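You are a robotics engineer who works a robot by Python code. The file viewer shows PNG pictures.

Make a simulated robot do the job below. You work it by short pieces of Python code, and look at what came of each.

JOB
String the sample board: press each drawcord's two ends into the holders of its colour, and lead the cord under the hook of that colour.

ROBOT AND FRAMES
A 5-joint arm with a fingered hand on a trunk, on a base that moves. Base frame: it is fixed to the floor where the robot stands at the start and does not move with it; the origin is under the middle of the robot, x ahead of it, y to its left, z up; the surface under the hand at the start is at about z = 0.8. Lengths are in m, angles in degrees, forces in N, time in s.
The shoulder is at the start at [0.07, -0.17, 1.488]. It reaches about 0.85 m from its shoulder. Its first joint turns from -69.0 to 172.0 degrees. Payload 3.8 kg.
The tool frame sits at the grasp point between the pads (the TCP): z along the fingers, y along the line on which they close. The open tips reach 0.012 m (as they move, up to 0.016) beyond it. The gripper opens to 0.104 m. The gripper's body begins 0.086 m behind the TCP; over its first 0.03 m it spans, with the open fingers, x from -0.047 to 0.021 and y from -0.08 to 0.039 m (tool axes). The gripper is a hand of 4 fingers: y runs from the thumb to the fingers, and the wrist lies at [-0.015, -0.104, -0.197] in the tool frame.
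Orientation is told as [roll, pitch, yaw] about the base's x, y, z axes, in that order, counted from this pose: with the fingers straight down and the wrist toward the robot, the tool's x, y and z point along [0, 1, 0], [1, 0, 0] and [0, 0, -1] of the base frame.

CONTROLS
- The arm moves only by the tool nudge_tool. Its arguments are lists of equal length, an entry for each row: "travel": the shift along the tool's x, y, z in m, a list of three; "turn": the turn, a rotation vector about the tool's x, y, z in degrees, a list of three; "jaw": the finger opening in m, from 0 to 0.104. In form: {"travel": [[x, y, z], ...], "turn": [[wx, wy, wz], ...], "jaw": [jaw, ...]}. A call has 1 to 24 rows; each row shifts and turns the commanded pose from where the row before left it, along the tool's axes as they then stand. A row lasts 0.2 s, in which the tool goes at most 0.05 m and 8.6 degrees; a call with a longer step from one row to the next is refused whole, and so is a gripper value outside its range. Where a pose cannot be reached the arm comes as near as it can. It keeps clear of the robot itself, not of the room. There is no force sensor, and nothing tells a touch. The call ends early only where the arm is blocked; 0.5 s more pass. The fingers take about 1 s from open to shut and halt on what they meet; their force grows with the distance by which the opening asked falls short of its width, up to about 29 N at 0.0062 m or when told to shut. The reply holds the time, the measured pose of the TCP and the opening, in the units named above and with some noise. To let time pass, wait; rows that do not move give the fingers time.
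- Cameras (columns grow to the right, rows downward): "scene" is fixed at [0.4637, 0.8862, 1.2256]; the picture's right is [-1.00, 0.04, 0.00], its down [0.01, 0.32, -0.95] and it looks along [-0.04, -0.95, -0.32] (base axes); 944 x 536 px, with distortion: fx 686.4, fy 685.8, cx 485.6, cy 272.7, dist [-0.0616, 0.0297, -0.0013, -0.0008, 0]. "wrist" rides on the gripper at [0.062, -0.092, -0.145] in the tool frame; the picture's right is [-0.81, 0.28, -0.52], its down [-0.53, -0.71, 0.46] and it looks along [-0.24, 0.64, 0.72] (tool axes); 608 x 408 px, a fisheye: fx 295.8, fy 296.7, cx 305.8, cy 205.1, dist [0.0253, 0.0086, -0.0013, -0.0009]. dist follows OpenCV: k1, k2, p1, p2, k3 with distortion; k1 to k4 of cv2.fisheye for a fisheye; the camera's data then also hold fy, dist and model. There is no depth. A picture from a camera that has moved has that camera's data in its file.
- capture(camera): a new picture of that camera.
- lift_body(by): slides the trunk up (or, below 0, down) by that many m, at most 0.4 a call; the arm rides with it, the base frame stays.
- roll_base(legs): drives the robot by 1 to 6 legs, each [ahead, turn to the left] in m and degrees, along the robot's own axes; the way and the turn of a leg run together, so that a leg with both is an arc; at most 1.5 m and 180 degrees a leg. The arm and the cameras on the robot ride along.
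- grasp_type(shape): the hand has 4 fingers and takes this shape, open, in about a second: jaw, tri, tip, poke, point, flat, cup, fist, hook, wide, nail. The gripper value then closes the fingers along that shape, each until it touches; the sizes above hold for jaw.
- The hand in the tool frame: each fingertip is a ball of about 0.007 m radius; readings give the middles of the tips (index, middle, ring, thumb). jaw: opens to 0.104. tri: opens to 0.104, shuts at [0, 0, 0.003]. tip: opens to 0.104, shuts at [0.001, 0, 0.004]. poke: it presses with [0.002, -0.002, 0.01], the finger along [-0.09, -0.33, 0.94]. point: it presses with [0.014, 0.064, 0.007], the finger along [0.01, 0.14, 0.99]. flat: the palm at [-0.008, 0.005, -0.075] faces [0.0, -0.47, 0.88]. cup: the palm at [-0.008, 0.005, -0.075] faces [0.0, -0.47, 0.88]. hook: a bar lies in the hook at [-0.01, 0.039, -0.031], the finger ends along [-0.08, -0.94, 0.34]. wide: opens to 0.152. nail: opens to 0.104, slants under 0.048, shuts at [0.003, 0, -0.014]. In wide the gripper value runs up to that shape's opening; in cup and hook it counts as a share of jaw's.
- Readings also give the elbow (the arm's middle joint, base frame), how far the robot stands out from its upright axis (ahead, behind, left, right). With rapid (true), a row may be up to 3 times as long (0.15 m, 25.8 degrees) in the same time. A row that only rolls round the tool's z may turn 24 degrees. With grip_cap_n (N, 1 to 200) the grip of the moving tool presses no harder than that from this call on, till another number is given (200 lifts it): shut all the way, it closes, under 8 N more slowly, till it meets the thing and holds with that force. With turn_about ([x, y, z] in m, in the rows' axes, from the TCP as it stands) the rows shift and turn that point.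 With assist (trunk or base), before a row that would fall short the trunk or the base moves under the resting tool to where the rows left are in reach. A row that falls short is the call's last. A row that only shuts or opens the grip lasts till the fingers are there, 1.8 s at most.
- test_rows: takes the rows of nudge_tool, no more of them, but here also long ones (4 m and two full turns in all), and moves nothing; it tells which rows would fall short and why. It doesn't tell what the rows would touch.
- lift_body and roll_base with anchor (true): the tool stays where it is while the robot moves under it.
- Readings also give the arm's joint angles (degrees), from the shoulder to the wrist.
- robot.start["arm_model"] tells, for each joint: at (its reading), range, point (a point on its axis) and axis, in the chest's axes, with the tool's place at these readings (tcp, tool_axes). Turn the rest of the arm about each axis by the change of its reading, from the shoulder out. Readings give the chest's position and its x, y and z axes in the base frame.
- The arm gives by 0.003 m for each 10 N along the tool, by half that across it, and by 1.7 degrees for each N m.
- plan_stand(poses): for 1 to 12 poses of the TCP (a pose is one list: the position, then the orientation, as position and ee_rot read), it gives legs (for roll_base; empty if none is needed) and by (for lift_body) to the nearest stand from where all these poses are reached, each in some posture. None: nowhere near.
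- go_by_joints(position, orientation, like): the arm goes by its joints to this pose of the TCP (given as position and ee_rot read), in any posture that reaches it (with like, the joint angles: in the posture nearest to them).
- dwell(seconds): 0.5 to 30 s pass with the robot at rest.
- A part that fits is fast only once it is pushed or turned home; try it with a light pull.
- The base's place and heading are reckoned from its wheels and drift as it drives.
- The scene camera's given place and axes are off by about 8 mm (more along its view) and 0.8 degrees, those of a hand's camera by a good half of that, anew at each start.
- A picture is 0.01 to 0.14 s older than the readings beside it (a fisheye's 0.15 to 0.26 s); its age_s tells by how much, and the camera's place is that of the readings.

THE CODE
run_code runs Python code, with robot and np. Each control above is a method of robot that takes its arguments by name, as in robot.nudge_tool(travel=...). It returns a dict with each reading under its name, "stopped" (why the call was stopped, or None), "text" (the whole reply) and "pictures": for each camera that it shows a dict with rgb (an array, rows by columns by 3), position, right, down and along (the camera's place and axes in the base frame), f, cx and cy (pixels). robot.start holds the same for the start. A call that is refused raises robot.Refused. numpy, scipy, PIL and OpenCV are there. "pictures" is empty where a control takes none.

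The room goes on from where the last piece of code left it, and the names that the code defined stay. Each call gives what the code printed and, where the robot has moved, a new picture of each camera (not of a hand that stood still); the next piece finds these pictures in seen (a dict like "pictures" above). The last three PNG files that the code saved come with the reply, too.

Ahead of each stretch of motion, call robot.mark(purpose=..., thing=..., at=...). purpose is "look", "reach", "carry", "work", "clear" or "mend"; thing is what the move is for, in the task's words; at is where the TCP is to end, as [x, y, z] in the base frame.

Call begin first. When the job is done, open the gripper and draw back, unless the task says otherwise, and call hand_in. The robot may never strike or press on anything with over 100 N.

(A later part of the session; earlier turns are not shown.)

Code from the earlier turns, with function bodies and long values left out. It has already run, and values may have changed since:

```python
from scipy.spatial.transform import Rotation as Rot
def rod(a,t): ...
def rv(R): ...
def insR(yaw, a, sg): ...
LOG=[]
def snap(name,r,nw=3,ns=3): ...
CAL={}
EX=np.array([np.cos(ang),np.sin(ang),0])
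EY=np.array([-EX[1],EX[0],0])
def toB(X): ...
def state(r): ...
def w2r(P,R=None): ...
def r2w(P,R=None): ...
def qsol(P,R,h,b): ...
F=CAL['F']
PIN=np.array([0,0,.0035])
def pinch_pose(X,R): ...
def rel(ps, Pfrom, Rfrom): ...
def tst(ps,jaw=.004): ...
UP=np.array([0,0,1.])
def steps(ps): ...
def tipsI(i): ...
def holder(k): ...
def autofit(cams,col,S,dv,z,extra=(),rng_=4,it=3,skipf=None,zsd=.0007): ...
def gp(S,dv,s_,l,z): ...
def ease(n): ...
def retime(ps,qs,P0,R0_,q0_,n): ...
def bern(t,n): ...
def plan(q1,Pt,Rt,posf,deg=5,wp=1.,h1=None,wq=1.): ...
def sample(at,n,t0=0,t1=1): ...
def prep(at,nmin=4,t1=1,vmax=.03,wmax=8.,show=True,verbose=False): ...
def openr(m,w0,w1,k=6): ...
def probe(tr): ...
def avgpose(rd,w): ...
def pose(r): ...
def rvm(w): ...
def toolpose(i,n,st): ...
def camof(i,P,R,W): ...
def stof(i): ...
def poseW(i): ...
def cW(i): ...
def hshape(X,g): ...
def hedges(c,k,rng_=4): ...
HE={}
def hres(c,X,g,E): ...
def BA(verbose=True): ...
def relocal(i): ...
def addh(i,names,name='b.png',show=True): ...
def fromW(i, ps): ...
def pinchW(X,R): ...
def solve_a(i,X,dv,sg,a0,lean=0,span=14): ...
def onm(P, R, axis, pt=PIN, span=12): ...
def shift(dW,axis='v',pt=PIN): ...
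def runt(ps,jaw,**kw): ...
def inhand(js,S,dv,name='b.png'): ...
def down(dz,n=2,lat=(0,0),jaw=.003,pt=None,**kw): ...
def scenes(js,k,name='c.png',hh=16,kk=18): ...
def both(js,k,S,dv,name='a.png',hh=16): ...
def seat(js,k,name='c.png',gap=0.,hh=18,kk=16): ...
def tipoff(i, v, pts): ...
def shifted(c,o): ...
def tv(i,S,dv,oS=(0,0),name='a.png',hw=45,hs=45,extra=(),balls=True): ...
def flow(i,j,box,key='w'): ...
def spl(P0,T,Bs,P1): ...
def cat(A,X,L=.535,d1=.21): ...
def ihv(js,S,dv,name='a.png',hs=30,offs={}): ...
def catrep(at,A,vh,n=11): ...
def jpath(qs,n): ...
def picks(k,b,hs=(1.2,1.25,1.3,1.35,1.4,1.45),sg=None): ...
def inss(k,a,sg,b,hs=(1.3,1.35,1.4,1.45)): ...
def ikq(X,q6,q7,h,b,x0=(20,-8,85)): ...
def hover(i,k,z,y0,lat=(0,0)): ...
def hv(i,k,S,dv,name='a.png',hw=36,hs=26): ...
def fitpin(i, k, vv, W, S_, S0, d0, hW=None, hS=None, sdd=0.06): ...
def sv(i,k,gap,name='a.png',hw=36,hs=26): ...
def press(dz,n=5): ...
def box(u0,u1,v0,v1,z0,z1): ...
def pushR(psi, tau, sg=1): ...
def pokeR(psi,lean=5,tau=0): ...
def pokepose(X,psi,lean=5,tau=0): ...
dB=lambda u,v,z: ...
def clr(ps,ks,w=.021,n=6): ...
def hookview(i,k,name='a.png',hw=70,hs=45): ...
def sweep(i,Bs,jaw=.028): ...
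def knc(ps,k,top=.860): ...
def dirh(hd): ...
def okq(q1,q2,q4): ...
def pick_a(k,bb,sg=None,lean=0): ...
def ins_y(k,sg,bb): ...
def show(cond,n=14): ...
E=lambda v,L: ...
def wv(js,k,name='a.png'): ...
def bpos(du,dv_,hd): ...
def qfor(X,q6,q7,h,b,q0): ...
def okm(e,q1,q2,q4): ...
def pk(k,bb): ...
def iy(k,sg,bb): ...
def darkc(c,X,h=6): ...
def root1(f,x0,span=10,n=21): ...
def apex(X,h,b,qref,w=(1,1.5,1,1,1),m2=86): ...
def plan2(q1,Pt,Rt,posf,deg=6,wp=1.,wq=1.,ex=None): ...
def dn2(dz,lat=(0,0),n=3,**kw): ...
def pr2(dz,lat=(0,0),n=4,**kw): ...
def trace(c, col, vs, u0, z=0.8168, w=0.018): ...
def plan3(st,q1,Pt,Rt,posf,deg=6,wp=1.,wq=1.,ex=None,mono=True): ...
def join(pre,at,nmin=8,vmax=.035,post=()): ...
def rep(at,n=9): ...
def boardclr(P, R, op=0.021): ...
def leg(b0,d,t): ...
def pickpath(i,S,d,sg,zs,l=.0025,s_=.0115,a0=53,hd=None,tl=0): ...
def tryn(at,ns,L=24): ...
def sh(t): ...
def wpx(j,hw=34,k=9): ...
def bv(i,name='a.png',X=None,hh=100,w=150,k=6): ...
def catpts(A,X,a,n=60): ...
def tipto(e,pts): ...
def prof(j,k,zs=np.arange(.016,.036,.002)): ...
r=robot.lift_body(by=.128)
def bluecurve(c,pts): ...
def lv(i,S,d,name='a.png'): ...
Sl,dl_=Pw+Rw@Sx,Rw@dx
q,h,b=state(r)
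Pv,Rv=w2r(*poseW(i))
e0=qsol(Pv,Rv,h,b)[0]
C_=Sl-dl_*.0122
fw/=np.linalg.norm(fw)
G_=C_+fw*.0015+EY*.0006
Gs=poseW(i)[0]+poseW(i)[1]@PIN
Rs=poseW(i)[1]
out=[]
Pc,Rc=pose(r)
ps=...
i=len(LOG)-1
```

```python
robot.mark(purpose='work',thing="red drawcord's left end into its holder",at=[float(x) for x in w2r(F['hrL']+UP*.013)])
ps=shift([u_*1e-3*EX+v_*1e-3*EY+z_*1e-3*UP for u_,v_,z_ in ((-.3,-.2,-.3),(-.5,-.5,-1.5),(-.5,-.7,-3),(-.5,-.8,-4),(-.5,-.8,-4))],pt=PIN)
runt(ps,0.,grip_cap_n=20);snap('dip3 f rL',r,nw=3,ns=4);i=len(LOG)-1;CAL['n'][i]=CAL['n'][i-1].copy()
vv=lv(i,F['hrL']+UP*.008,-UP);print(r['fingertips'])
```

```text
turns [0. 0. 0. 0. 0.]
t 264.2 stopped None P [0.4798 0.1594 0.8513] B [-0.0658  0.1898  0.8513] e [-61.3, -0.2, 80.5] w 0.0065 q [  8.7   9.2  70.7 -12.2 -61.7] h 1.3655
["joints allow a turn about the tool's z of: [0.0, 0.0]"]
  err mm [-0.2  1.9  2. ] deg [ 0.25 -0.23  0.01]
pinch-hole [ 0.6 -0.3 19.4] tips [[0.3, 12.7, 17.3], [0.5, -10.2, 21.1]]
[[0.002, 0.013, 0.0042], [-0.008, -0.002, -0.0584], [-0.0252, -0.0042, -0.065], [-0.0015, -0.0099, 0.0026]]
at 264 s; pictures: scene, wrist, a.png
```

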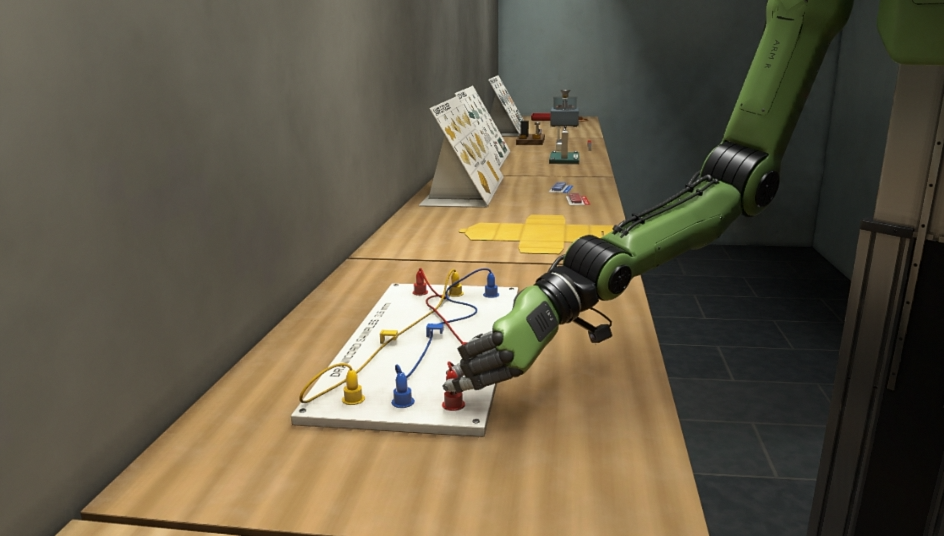

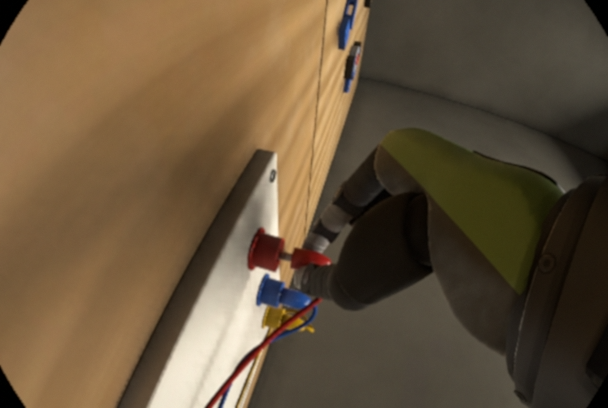

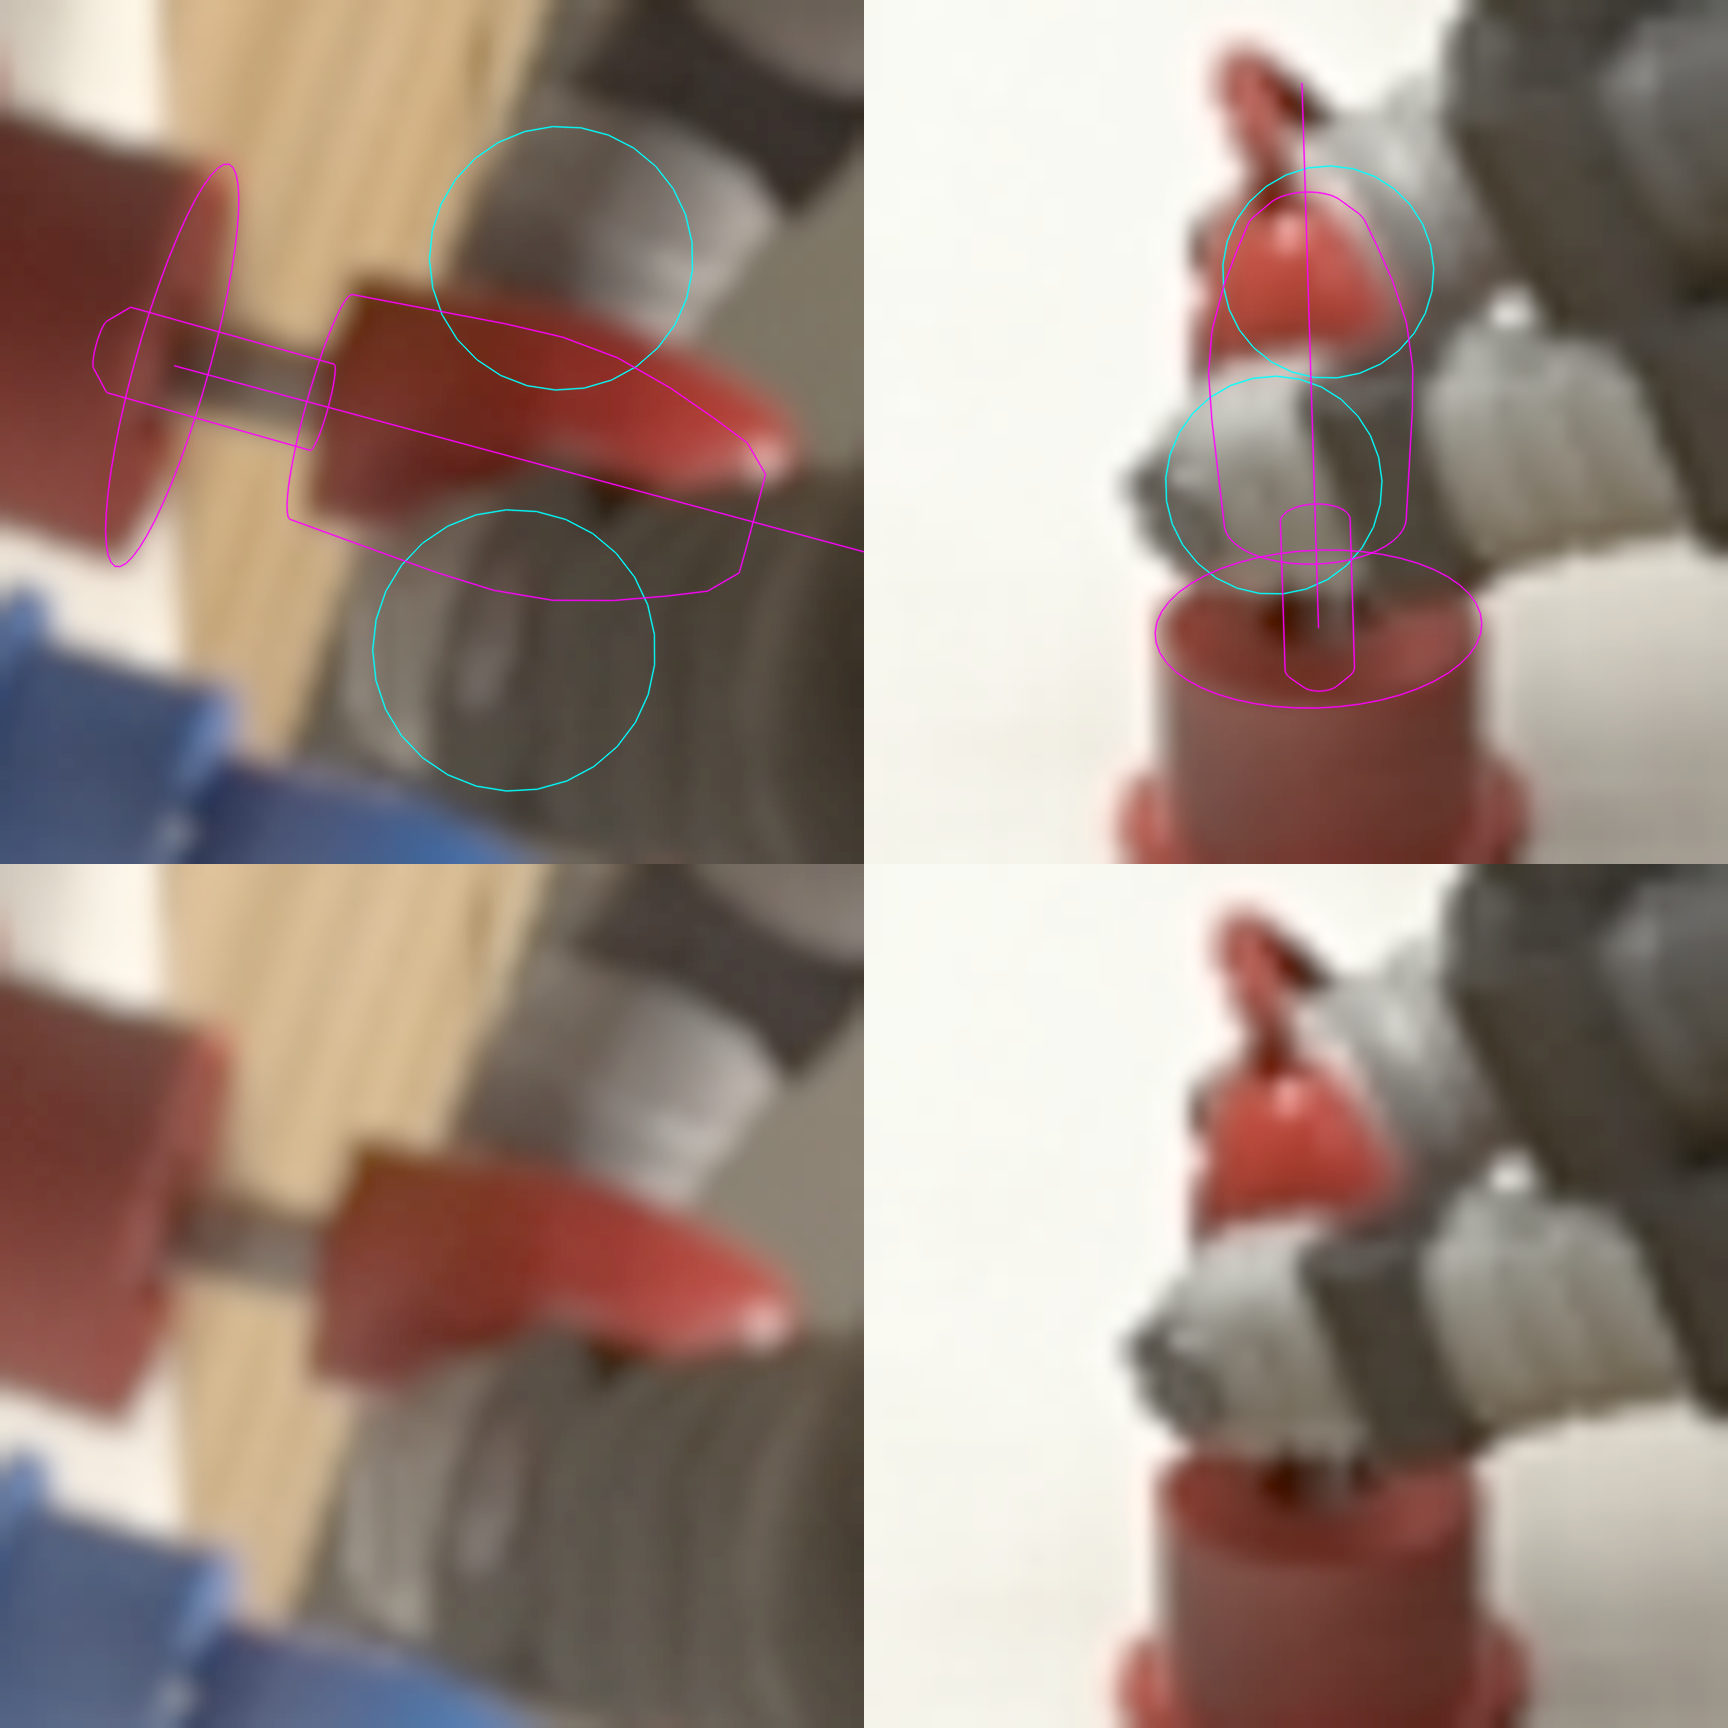

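```python
ps=shift([u_*1e-3*EX+v_*1e-3*EY+z_*1e-3*UP for u_,v_,z_ in ((-.5,-1.3,0),(-.9,-2.3,-.3),(-1,-2.7,-1.6),(-1,-3,-3),(-1,-3,-3))],pt=PIN)
runt(ps,0.,grip_cap_n=22);snap('dip4 f rL',r,nw=3,ns=4);i=len(LOG)-1;CAL['n'][i]=CAL['n'][i-1].copy()
vv=lv(i,F['hrL']+UP*.007,-UP);print(r['fingertips'])
```

```text
turns [-0. -0. -0. -0. -0.]
t 265.3 stopped None P [0.4793 0.1571 0.8486] B [-0.0659  0.1874  0.8486] e [-61.5, -0.4, 80.7] w 0.0064 q [  8.3   9.3  70.5 -11.5 -61.6] h 1.3655
["joints allow a turn about the tool's z of: [0.0, 0.0]"]
  err mm [1.  0.4 0.3] deg [ 0.1  -0.19  0.16]
pinch-hole [ 0.5 -2.7 16.7] tips [[1.7, 9.7, 14.8], [-0.5, -12.7, 17.5]]
[[0.0011, 0.0124, 0.0055], [-0.0077, -0.0034, -0.0592], [-0.0252, -0.0042, -0.065], [-0.0003, -0.01, 0.0022]]
at 265 s; pictures: scene, wrist, a.png
```

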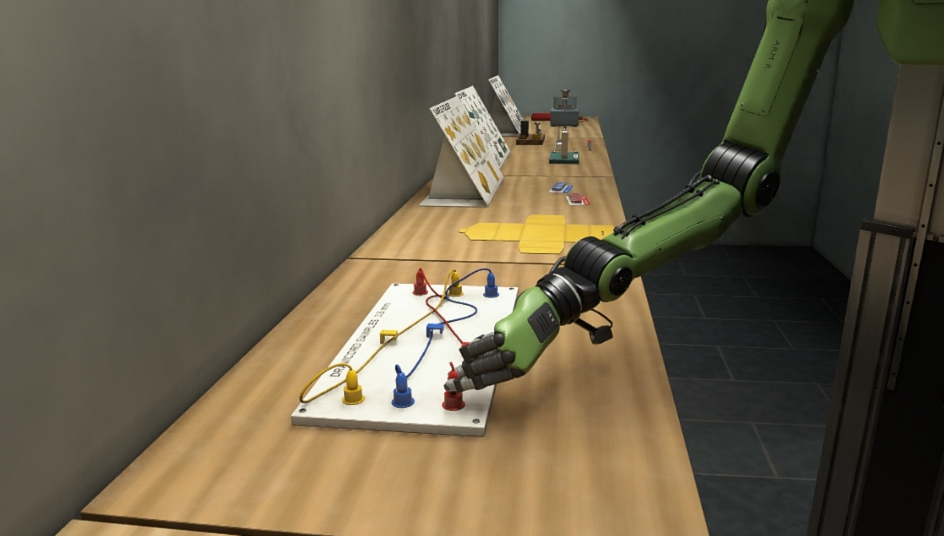

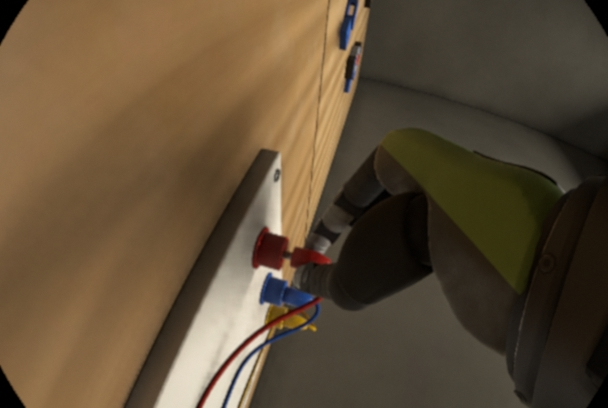

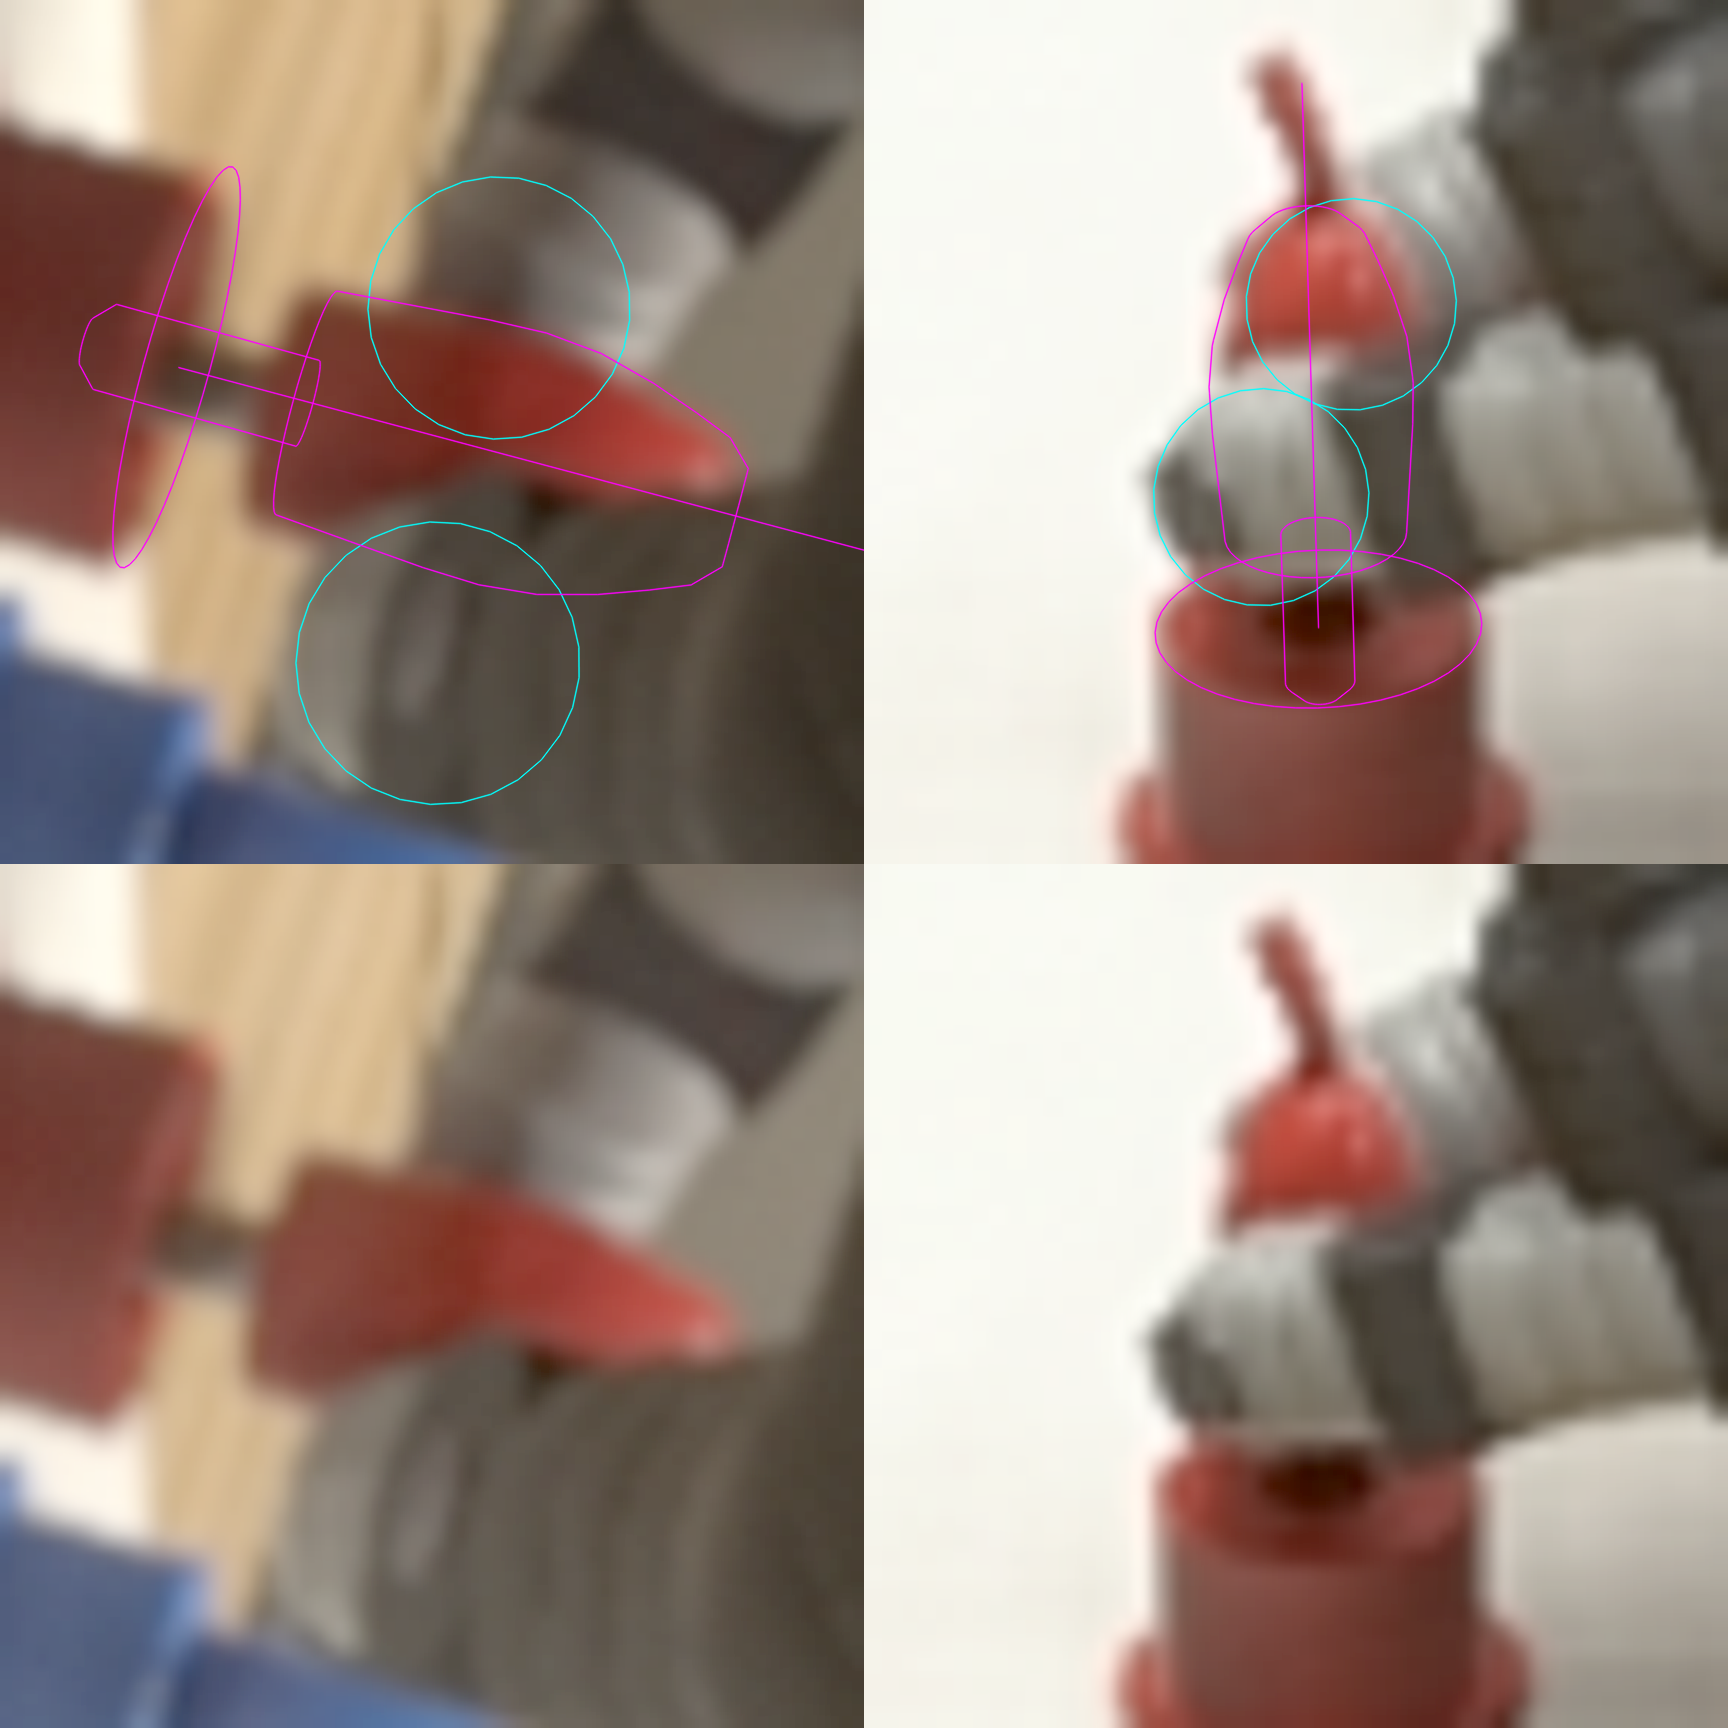

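```python
pr2(.0085,lat=(.0002,-.0008),n=4);snap('press f rL',r,nw=3,ns=4);i=len(LOG)-1;CAL['n'][i]=CAL['n'][i-1].copy()
vv=lv(i,F['hrL'],-UP);print(r['fingertips'])
```

```text
turns [0. 0. 0. 0. 0.]
t 266.5 stopped None P [0.48   0.157  0.8425] B [-0.0652  0.1875  0.8425] e [-61.7, -0.5, 80.6] w 0.0065 q [  8.8   9.2  68.4  -9.7 -61.7] h 1.3655
["joints allow a turn about the tool's z of: [0.0, 0.0]"]
  err mm [0.6 0.8 2.4] deg [ 0.11 -0.18 -0.09]
pinch-hole [ 1.2 -2.6 10.6] tips [[0.3, 10.7, 9.5], [0.2, -12.6, 11.4]]
[[0.0014, 0.0133, 0.0033], [-0.0077, -0.0034, -0.0592], [-0.0252, -0.0042, -0.065], [-0.0003, -0.01, 0.0022]]
at 267 s; pictures: scene, wrist, a.png
```

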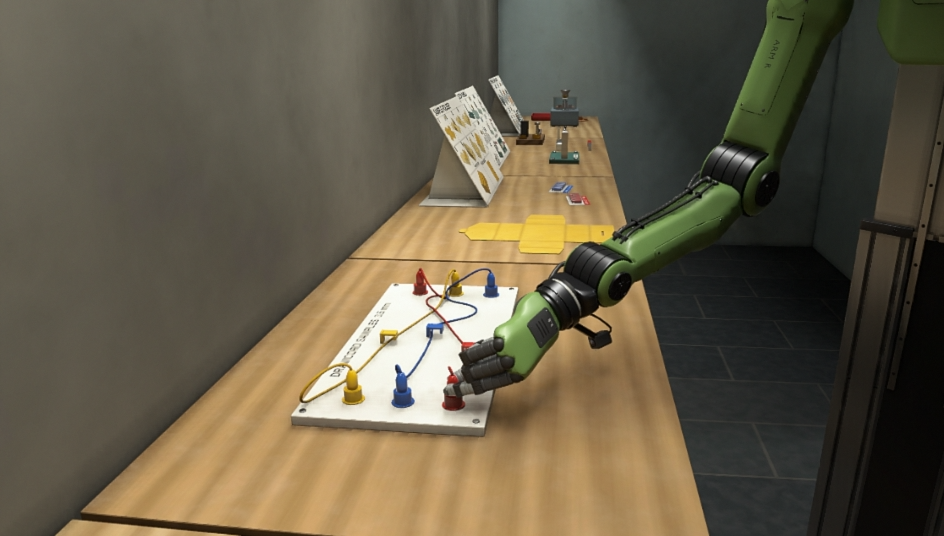

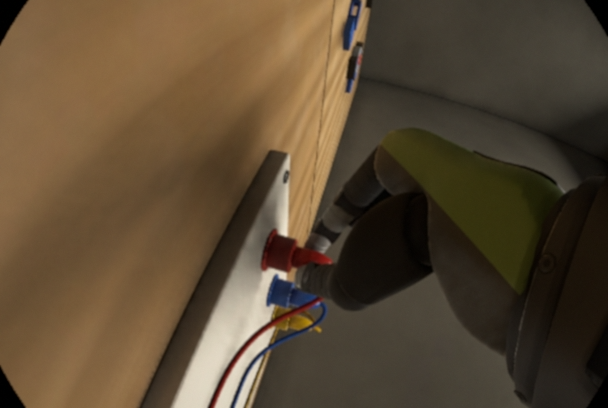

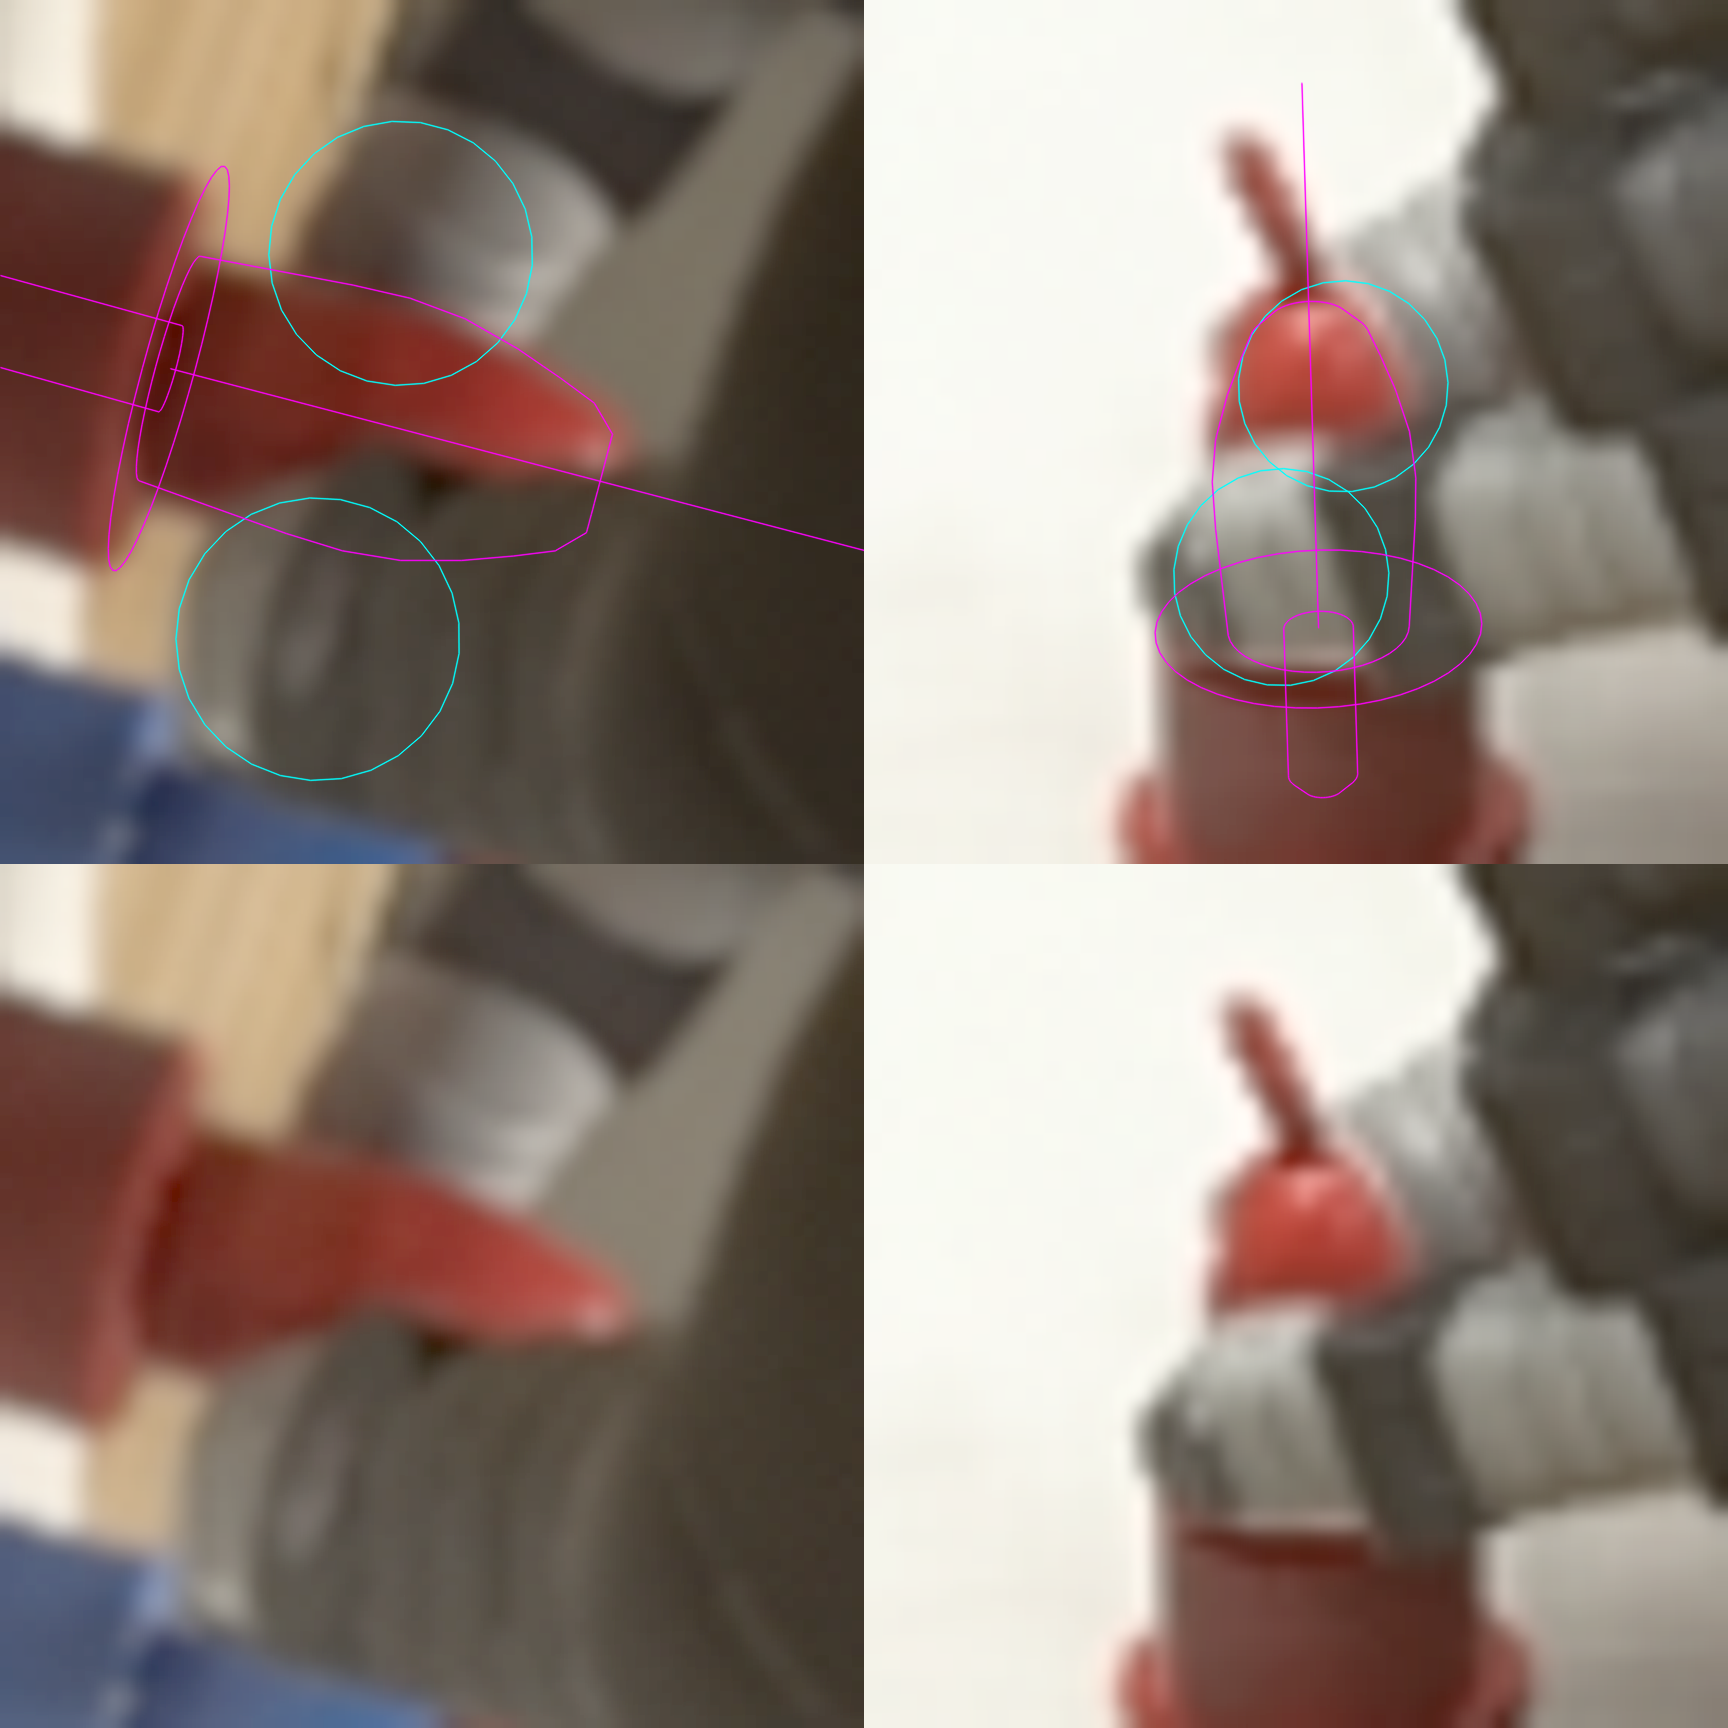

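```python
pr2(.0045,lat=(0,-.0005),n=3);snap('press2 f rL',r,nw=3,ns=6);i=len(LOG)-1;CAL['n'][i]=CAL['n'][i-1].copy()
wv([i-1,i],'rL',name='b.png')
for j in (i-2,i-1,i):print(j,prof(j,'rL',np.arange(.019,.034,.001)))
```

```text
turns [0. 0. 0. 0.]
t 267.4 stopped None P [0.4793 0.1573 0.8413] B [-0.0659  0.1877  0.8413] e [-61.8, -0.7, 80.5] w 0.0066 q [  9.2   9.1  67.4  -8.8 -61.8] h 1.3644
["joints allow a turn about the tool's z of: [0.0, 0.0]"]
  err mm [-0.6  0.8  3.3] deg [ 0.16 -0.2  -0.01]
143 pinch-hole [ 1.2 -2.6 10.6] [0.0014, 0.0133, 0.0033] [-0.0003, -0.01, 0.0022]
144 pinch-hole [ 0.5 -2.4  9.4] [0.0013, 0.0118, 0.0046] [-0.0023, -0.0101, 0.0035]
142 [0.05 0.12 0.29 0.48 0.51 0.51 0.49 0.46 0.43 0.38 0.31 0.24 0.15 0.09 0.07 0.07]
143 [0.5  0.47 0.41 0.36 0.3  0.3  0.21 0.12 0.1  0.09 0.08 0.08 0.07 0.07 0.06 0.04]
144 [0.5  0.45 0.39 0.34 0.31 0.3  0.21 0.12 0.1  0.09 0.08 0.08 0.08 0.07 0.06 0.05]
at 267 s; pictures: scene, wrist, b.png
```

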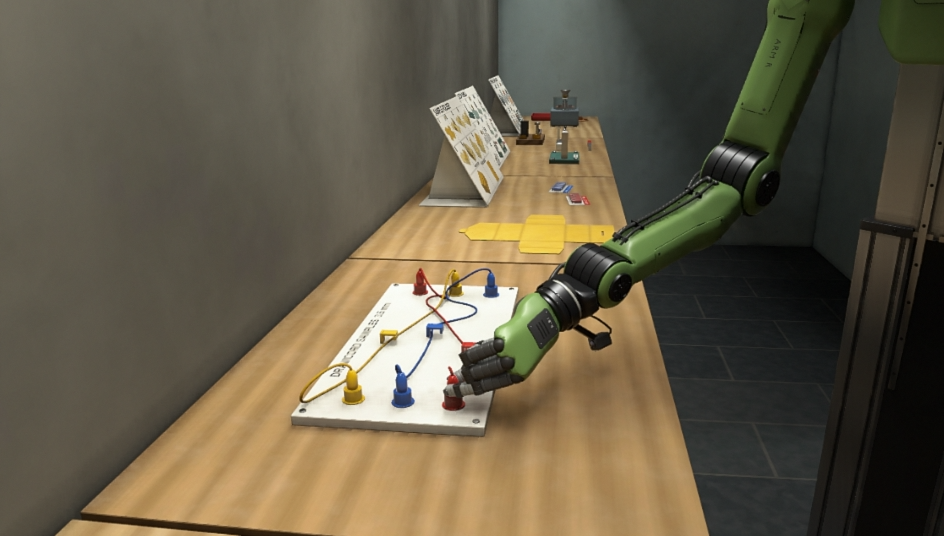

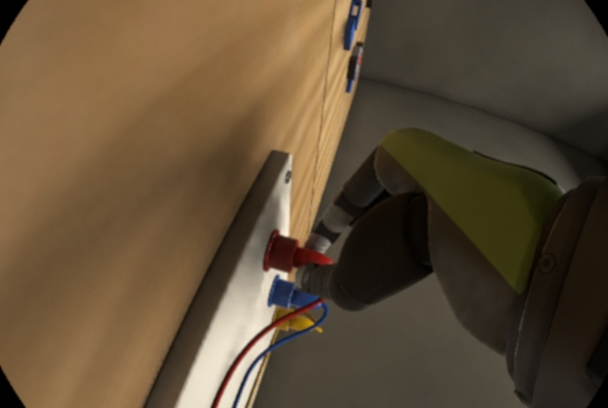

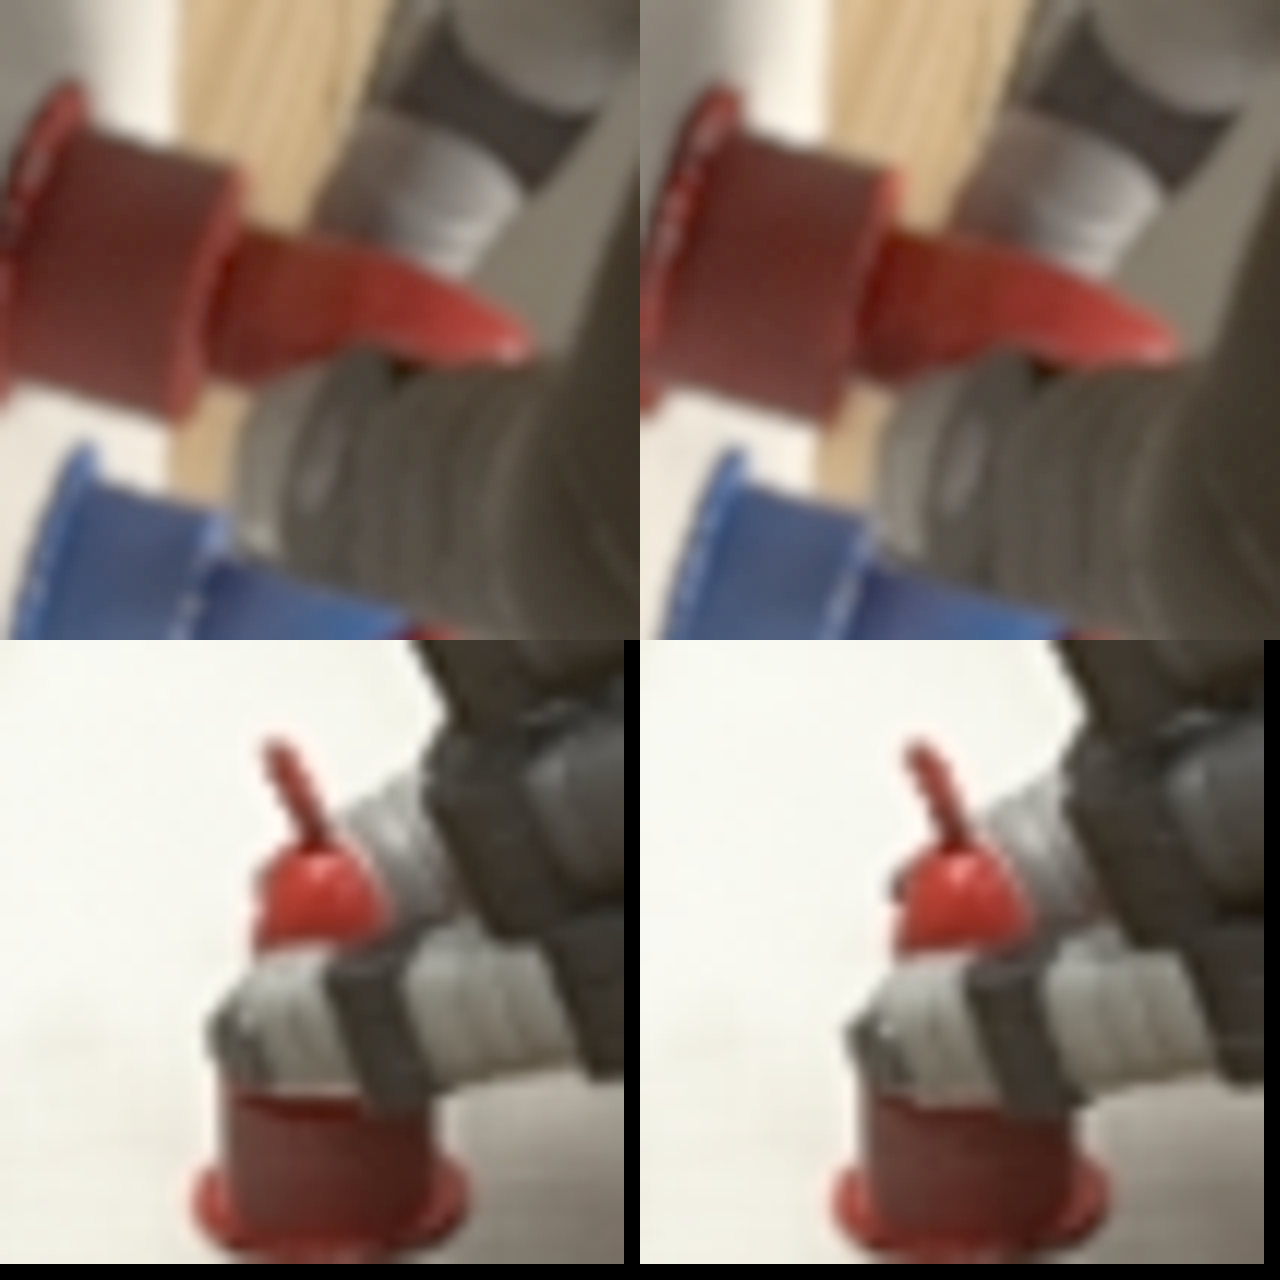

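```python
robot.mark(purpose='work',thing='red drawcord, left end (light pull check)',at=list(map(float,np.round(pose(r)[0]+[0,0,.002],4))))
r=pr2(-.0095,lat=(0,.0015),n=3,grip_cap_n=12)
snap('pull rL',r);i=len(LOG)-1
zs=np.arange(.019,.034,.001)
print(prof(i-1,'rL',zs));print(prof(i,'rL',zs))
wv([i-1,i],'rL')
print(r['gripper_width'],toB(poseW(i)[0]))
```

```text
turns [0. 0. 0. 0.]
t 268.7 stopped None P [0.4802 0.1571 0.8438] B [-0.0651  0.1876  0.8438] e [-61.1, -0.1, 80.5] w 0.0069 q [  8.8   9.2  69.1 -10.8 -61.7] h 1.3663
["joints allow a turn about the tool's z of: [0.0, 0.0]"]
  err mm [ 0.6 -1.7 -7. ] deg [-0.45  0.7  -0.02]
[0.5  0.45 0.39 0.34 0.31 0.3  0.21 0.12 0.1  0.09 0.08 0.08 0.08 0.07 0.06 0.05]
[0.51 0.48 0.46 0.41 0.3  0.3  0.23 0.14 0.12 0.1  0.09 0.09 0.09 0.08 0.07 0.05]
144 pinch-hole [ 0.5 -2.4  9.4] [0.0013, 0.0118, 0.0046] [-0.0023, -0.0101, 0.0035]
145 pinch-hole [-0.1 -2.5 12.4] [0.0001, 0.0123, 0.0041] [0.0002, -0.0112, 0.0032]
0.0069 [-0.0651  0.1876  0.8438]
at 269 s; pictures: scene, wrist, a.png
```

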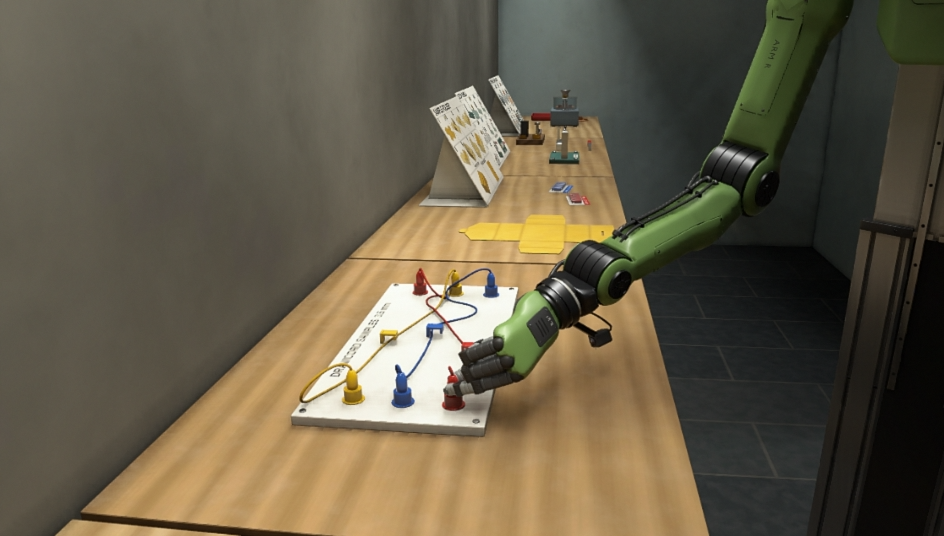

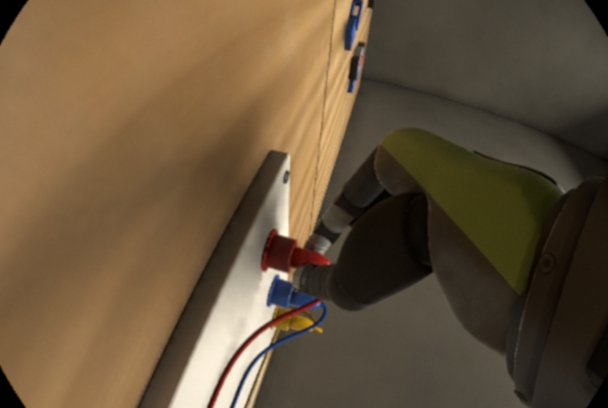

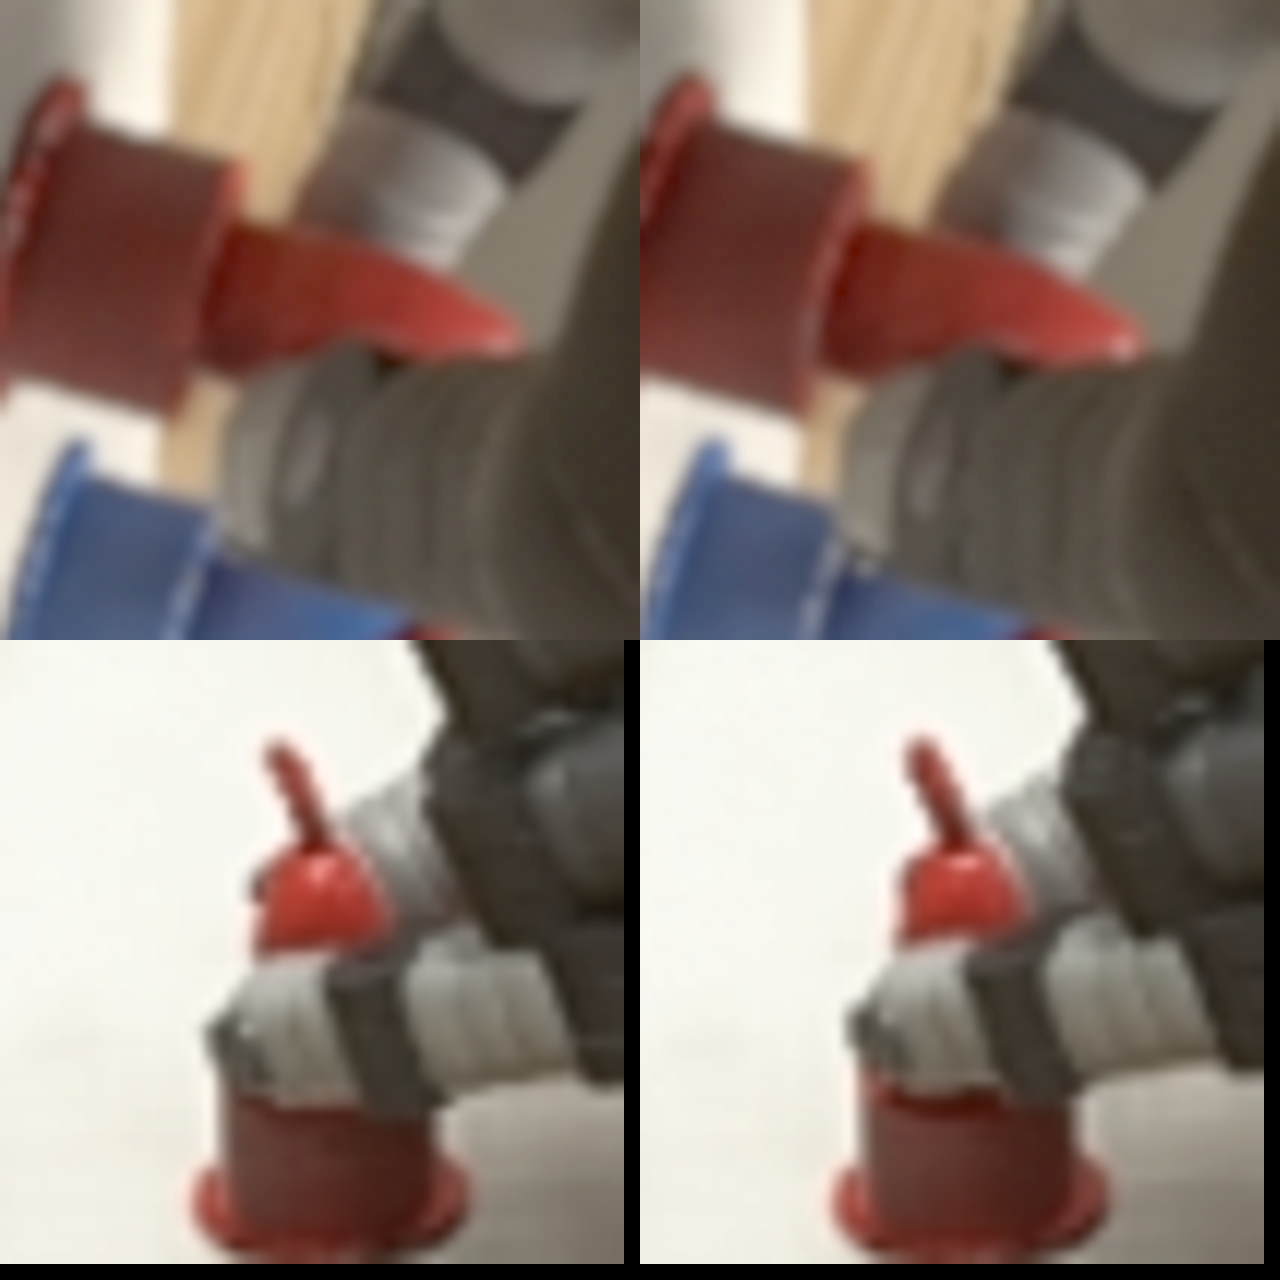

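```python
for j,d in enumerate(LOG):
    if 'pull' in d['name'] or (j+1<len(LOG) and 'pull' in LOG[j+1]['name']) or j>=136:
        P,R=poseW(j);print(j,d['name'],toB(P).round(4),d['r']['fingertips'][0],d['r']['fingertips'][3],d['r']['gripper_width'])
```

```text
25 press3 hyR [ 0.0003 -0.189   0.8421] [0.0023, 0.0095, 0.0029] [0.0042, -0.01, 0.0018] 0.0139
26 pull hyR [ 0.0004 -0.1899  0.8444] [0.0014, 0.0101, 0.0024] [0.001, -0.0103, 0.0013] 0.013
112 up rR [-0.1372 -0.3125  0.9903] [0.0006, 0.0126, 0.0033] [-0.0001, -0.0117, 0.0022] 0.0077
113 pulled rR [-0.0486 -0.3524  1.0564] [0.0009, 0.0127, 0.0036] [-0.0001, -0.0117, 0.0022] 0.0077
124 press2 rR [ 0.0592 -0.1935  0.8403] [0.0009, 0.011, 0.0046] [0.0009, -0.0112, 0.0028] 0.006
125 pull rR [ 0.0586 -0.193   0.8425] [0.0003, 0.0121, 0.0038] [-0.0001, -0.0109, 0.0035] 0.0067
136 lean f rL [-0.0692  0.1887  0.8436] [0.0011, 0.0071, 0.0021] [-0.0026, -0.0047, 0.0004] 0.0089
137 open f rL [-0.0671  0.1886  0.8424] [0.0001, 0.0194, 0.0045] [0.0007, -0.0213, 0.0032] 0.0254
138 astride f rL [-0.0545  0.1897  0.8517] [0.0002, 0.0194, 0.004] [0.0007, -0.0213, 0.0032] 0.0263
139 regrip f rL [-0.0548  0.1897  0.8517] [0.0012, 0.0121, 0.0041] [0.0003, -0.0114, 0.0035] 0.0087
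140 straight f rL [-0.0634  0.1888  0.8527] [0.0015, 0.0132, 0.0047] [0.0003, -0.0114, 0.0035] 0.008
141 dip3 f rL [-0.0644  0.1899  0.8507] [0.002, 0.013, 0.0042] [-0.0015, -0.0099, 0.0026] 0.0065
142 dip4 f rL [-0.0645  0.1875  0.848 ] [0.0011, 0.0124, 0.0055] [-0.0003, -0.01, 0.0022] 0.0064
143 press f rL [-0.0638  0.1875  0.8419] [0.0014, 0.0133, 0.0033] [-0.0003, -0.01, 0.0022] 0.0065
144 press2 f rL [-0.0645  0.1877  0.8407] [0.0013, 0.0118, 0.0046] [-0.0023, -0.0101, 0.0035] 0.0066
145 pull rL [-0.0651  0.1876  0.8438] [0.0001, 0.0123, 0.0041] [0.0002, -0.0112, 0.0032] 0.0069
at 269 s; pictures: none, as the robot has not moved
```

```python
print(toB(tipsI(i)).round(4))
ds=[(-.010,.001),(-.024,.004),(-.040,.012),(-.055,.028),(-.067,.052),(-.075,.082),(-.080,.112),(-.082,.130),(-.082,.130)]
ps=shift([EX*a+UP*b for a,b in ds],pt=PIN)
print(steps(ps));print(tst(ps))
for P,R in ps:print(toB(r2w(P)).round(3))
```

```text
[[-0.0615  0.1999  0.8418]
 [-0.1132  0.1841  0.8791]
 [-0.1098  0.1833  0.8972]
 [-0.0624  0.1764  0.8421]]
turns [0.5 1.2 1.9 2.5 2.9 3.1 3.2 3.2 3.2]
(np.float64(0.031), np.float64(0.72))
every row is in reach
[-0.075  0.188  0.845]
[-0.089  0.188  0.848]
[-0.105  0.188  0.856]
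[-0.12   0.187  0.872]
[-0.132  0.187  0.896]
[-0.14   0.187  0.926]
[-0.145  0.187  0.956]
[-0.147  0.187  0.974]
[-0.147  0.187  0.974]
at 269 s; pictures: scene, wrist
```

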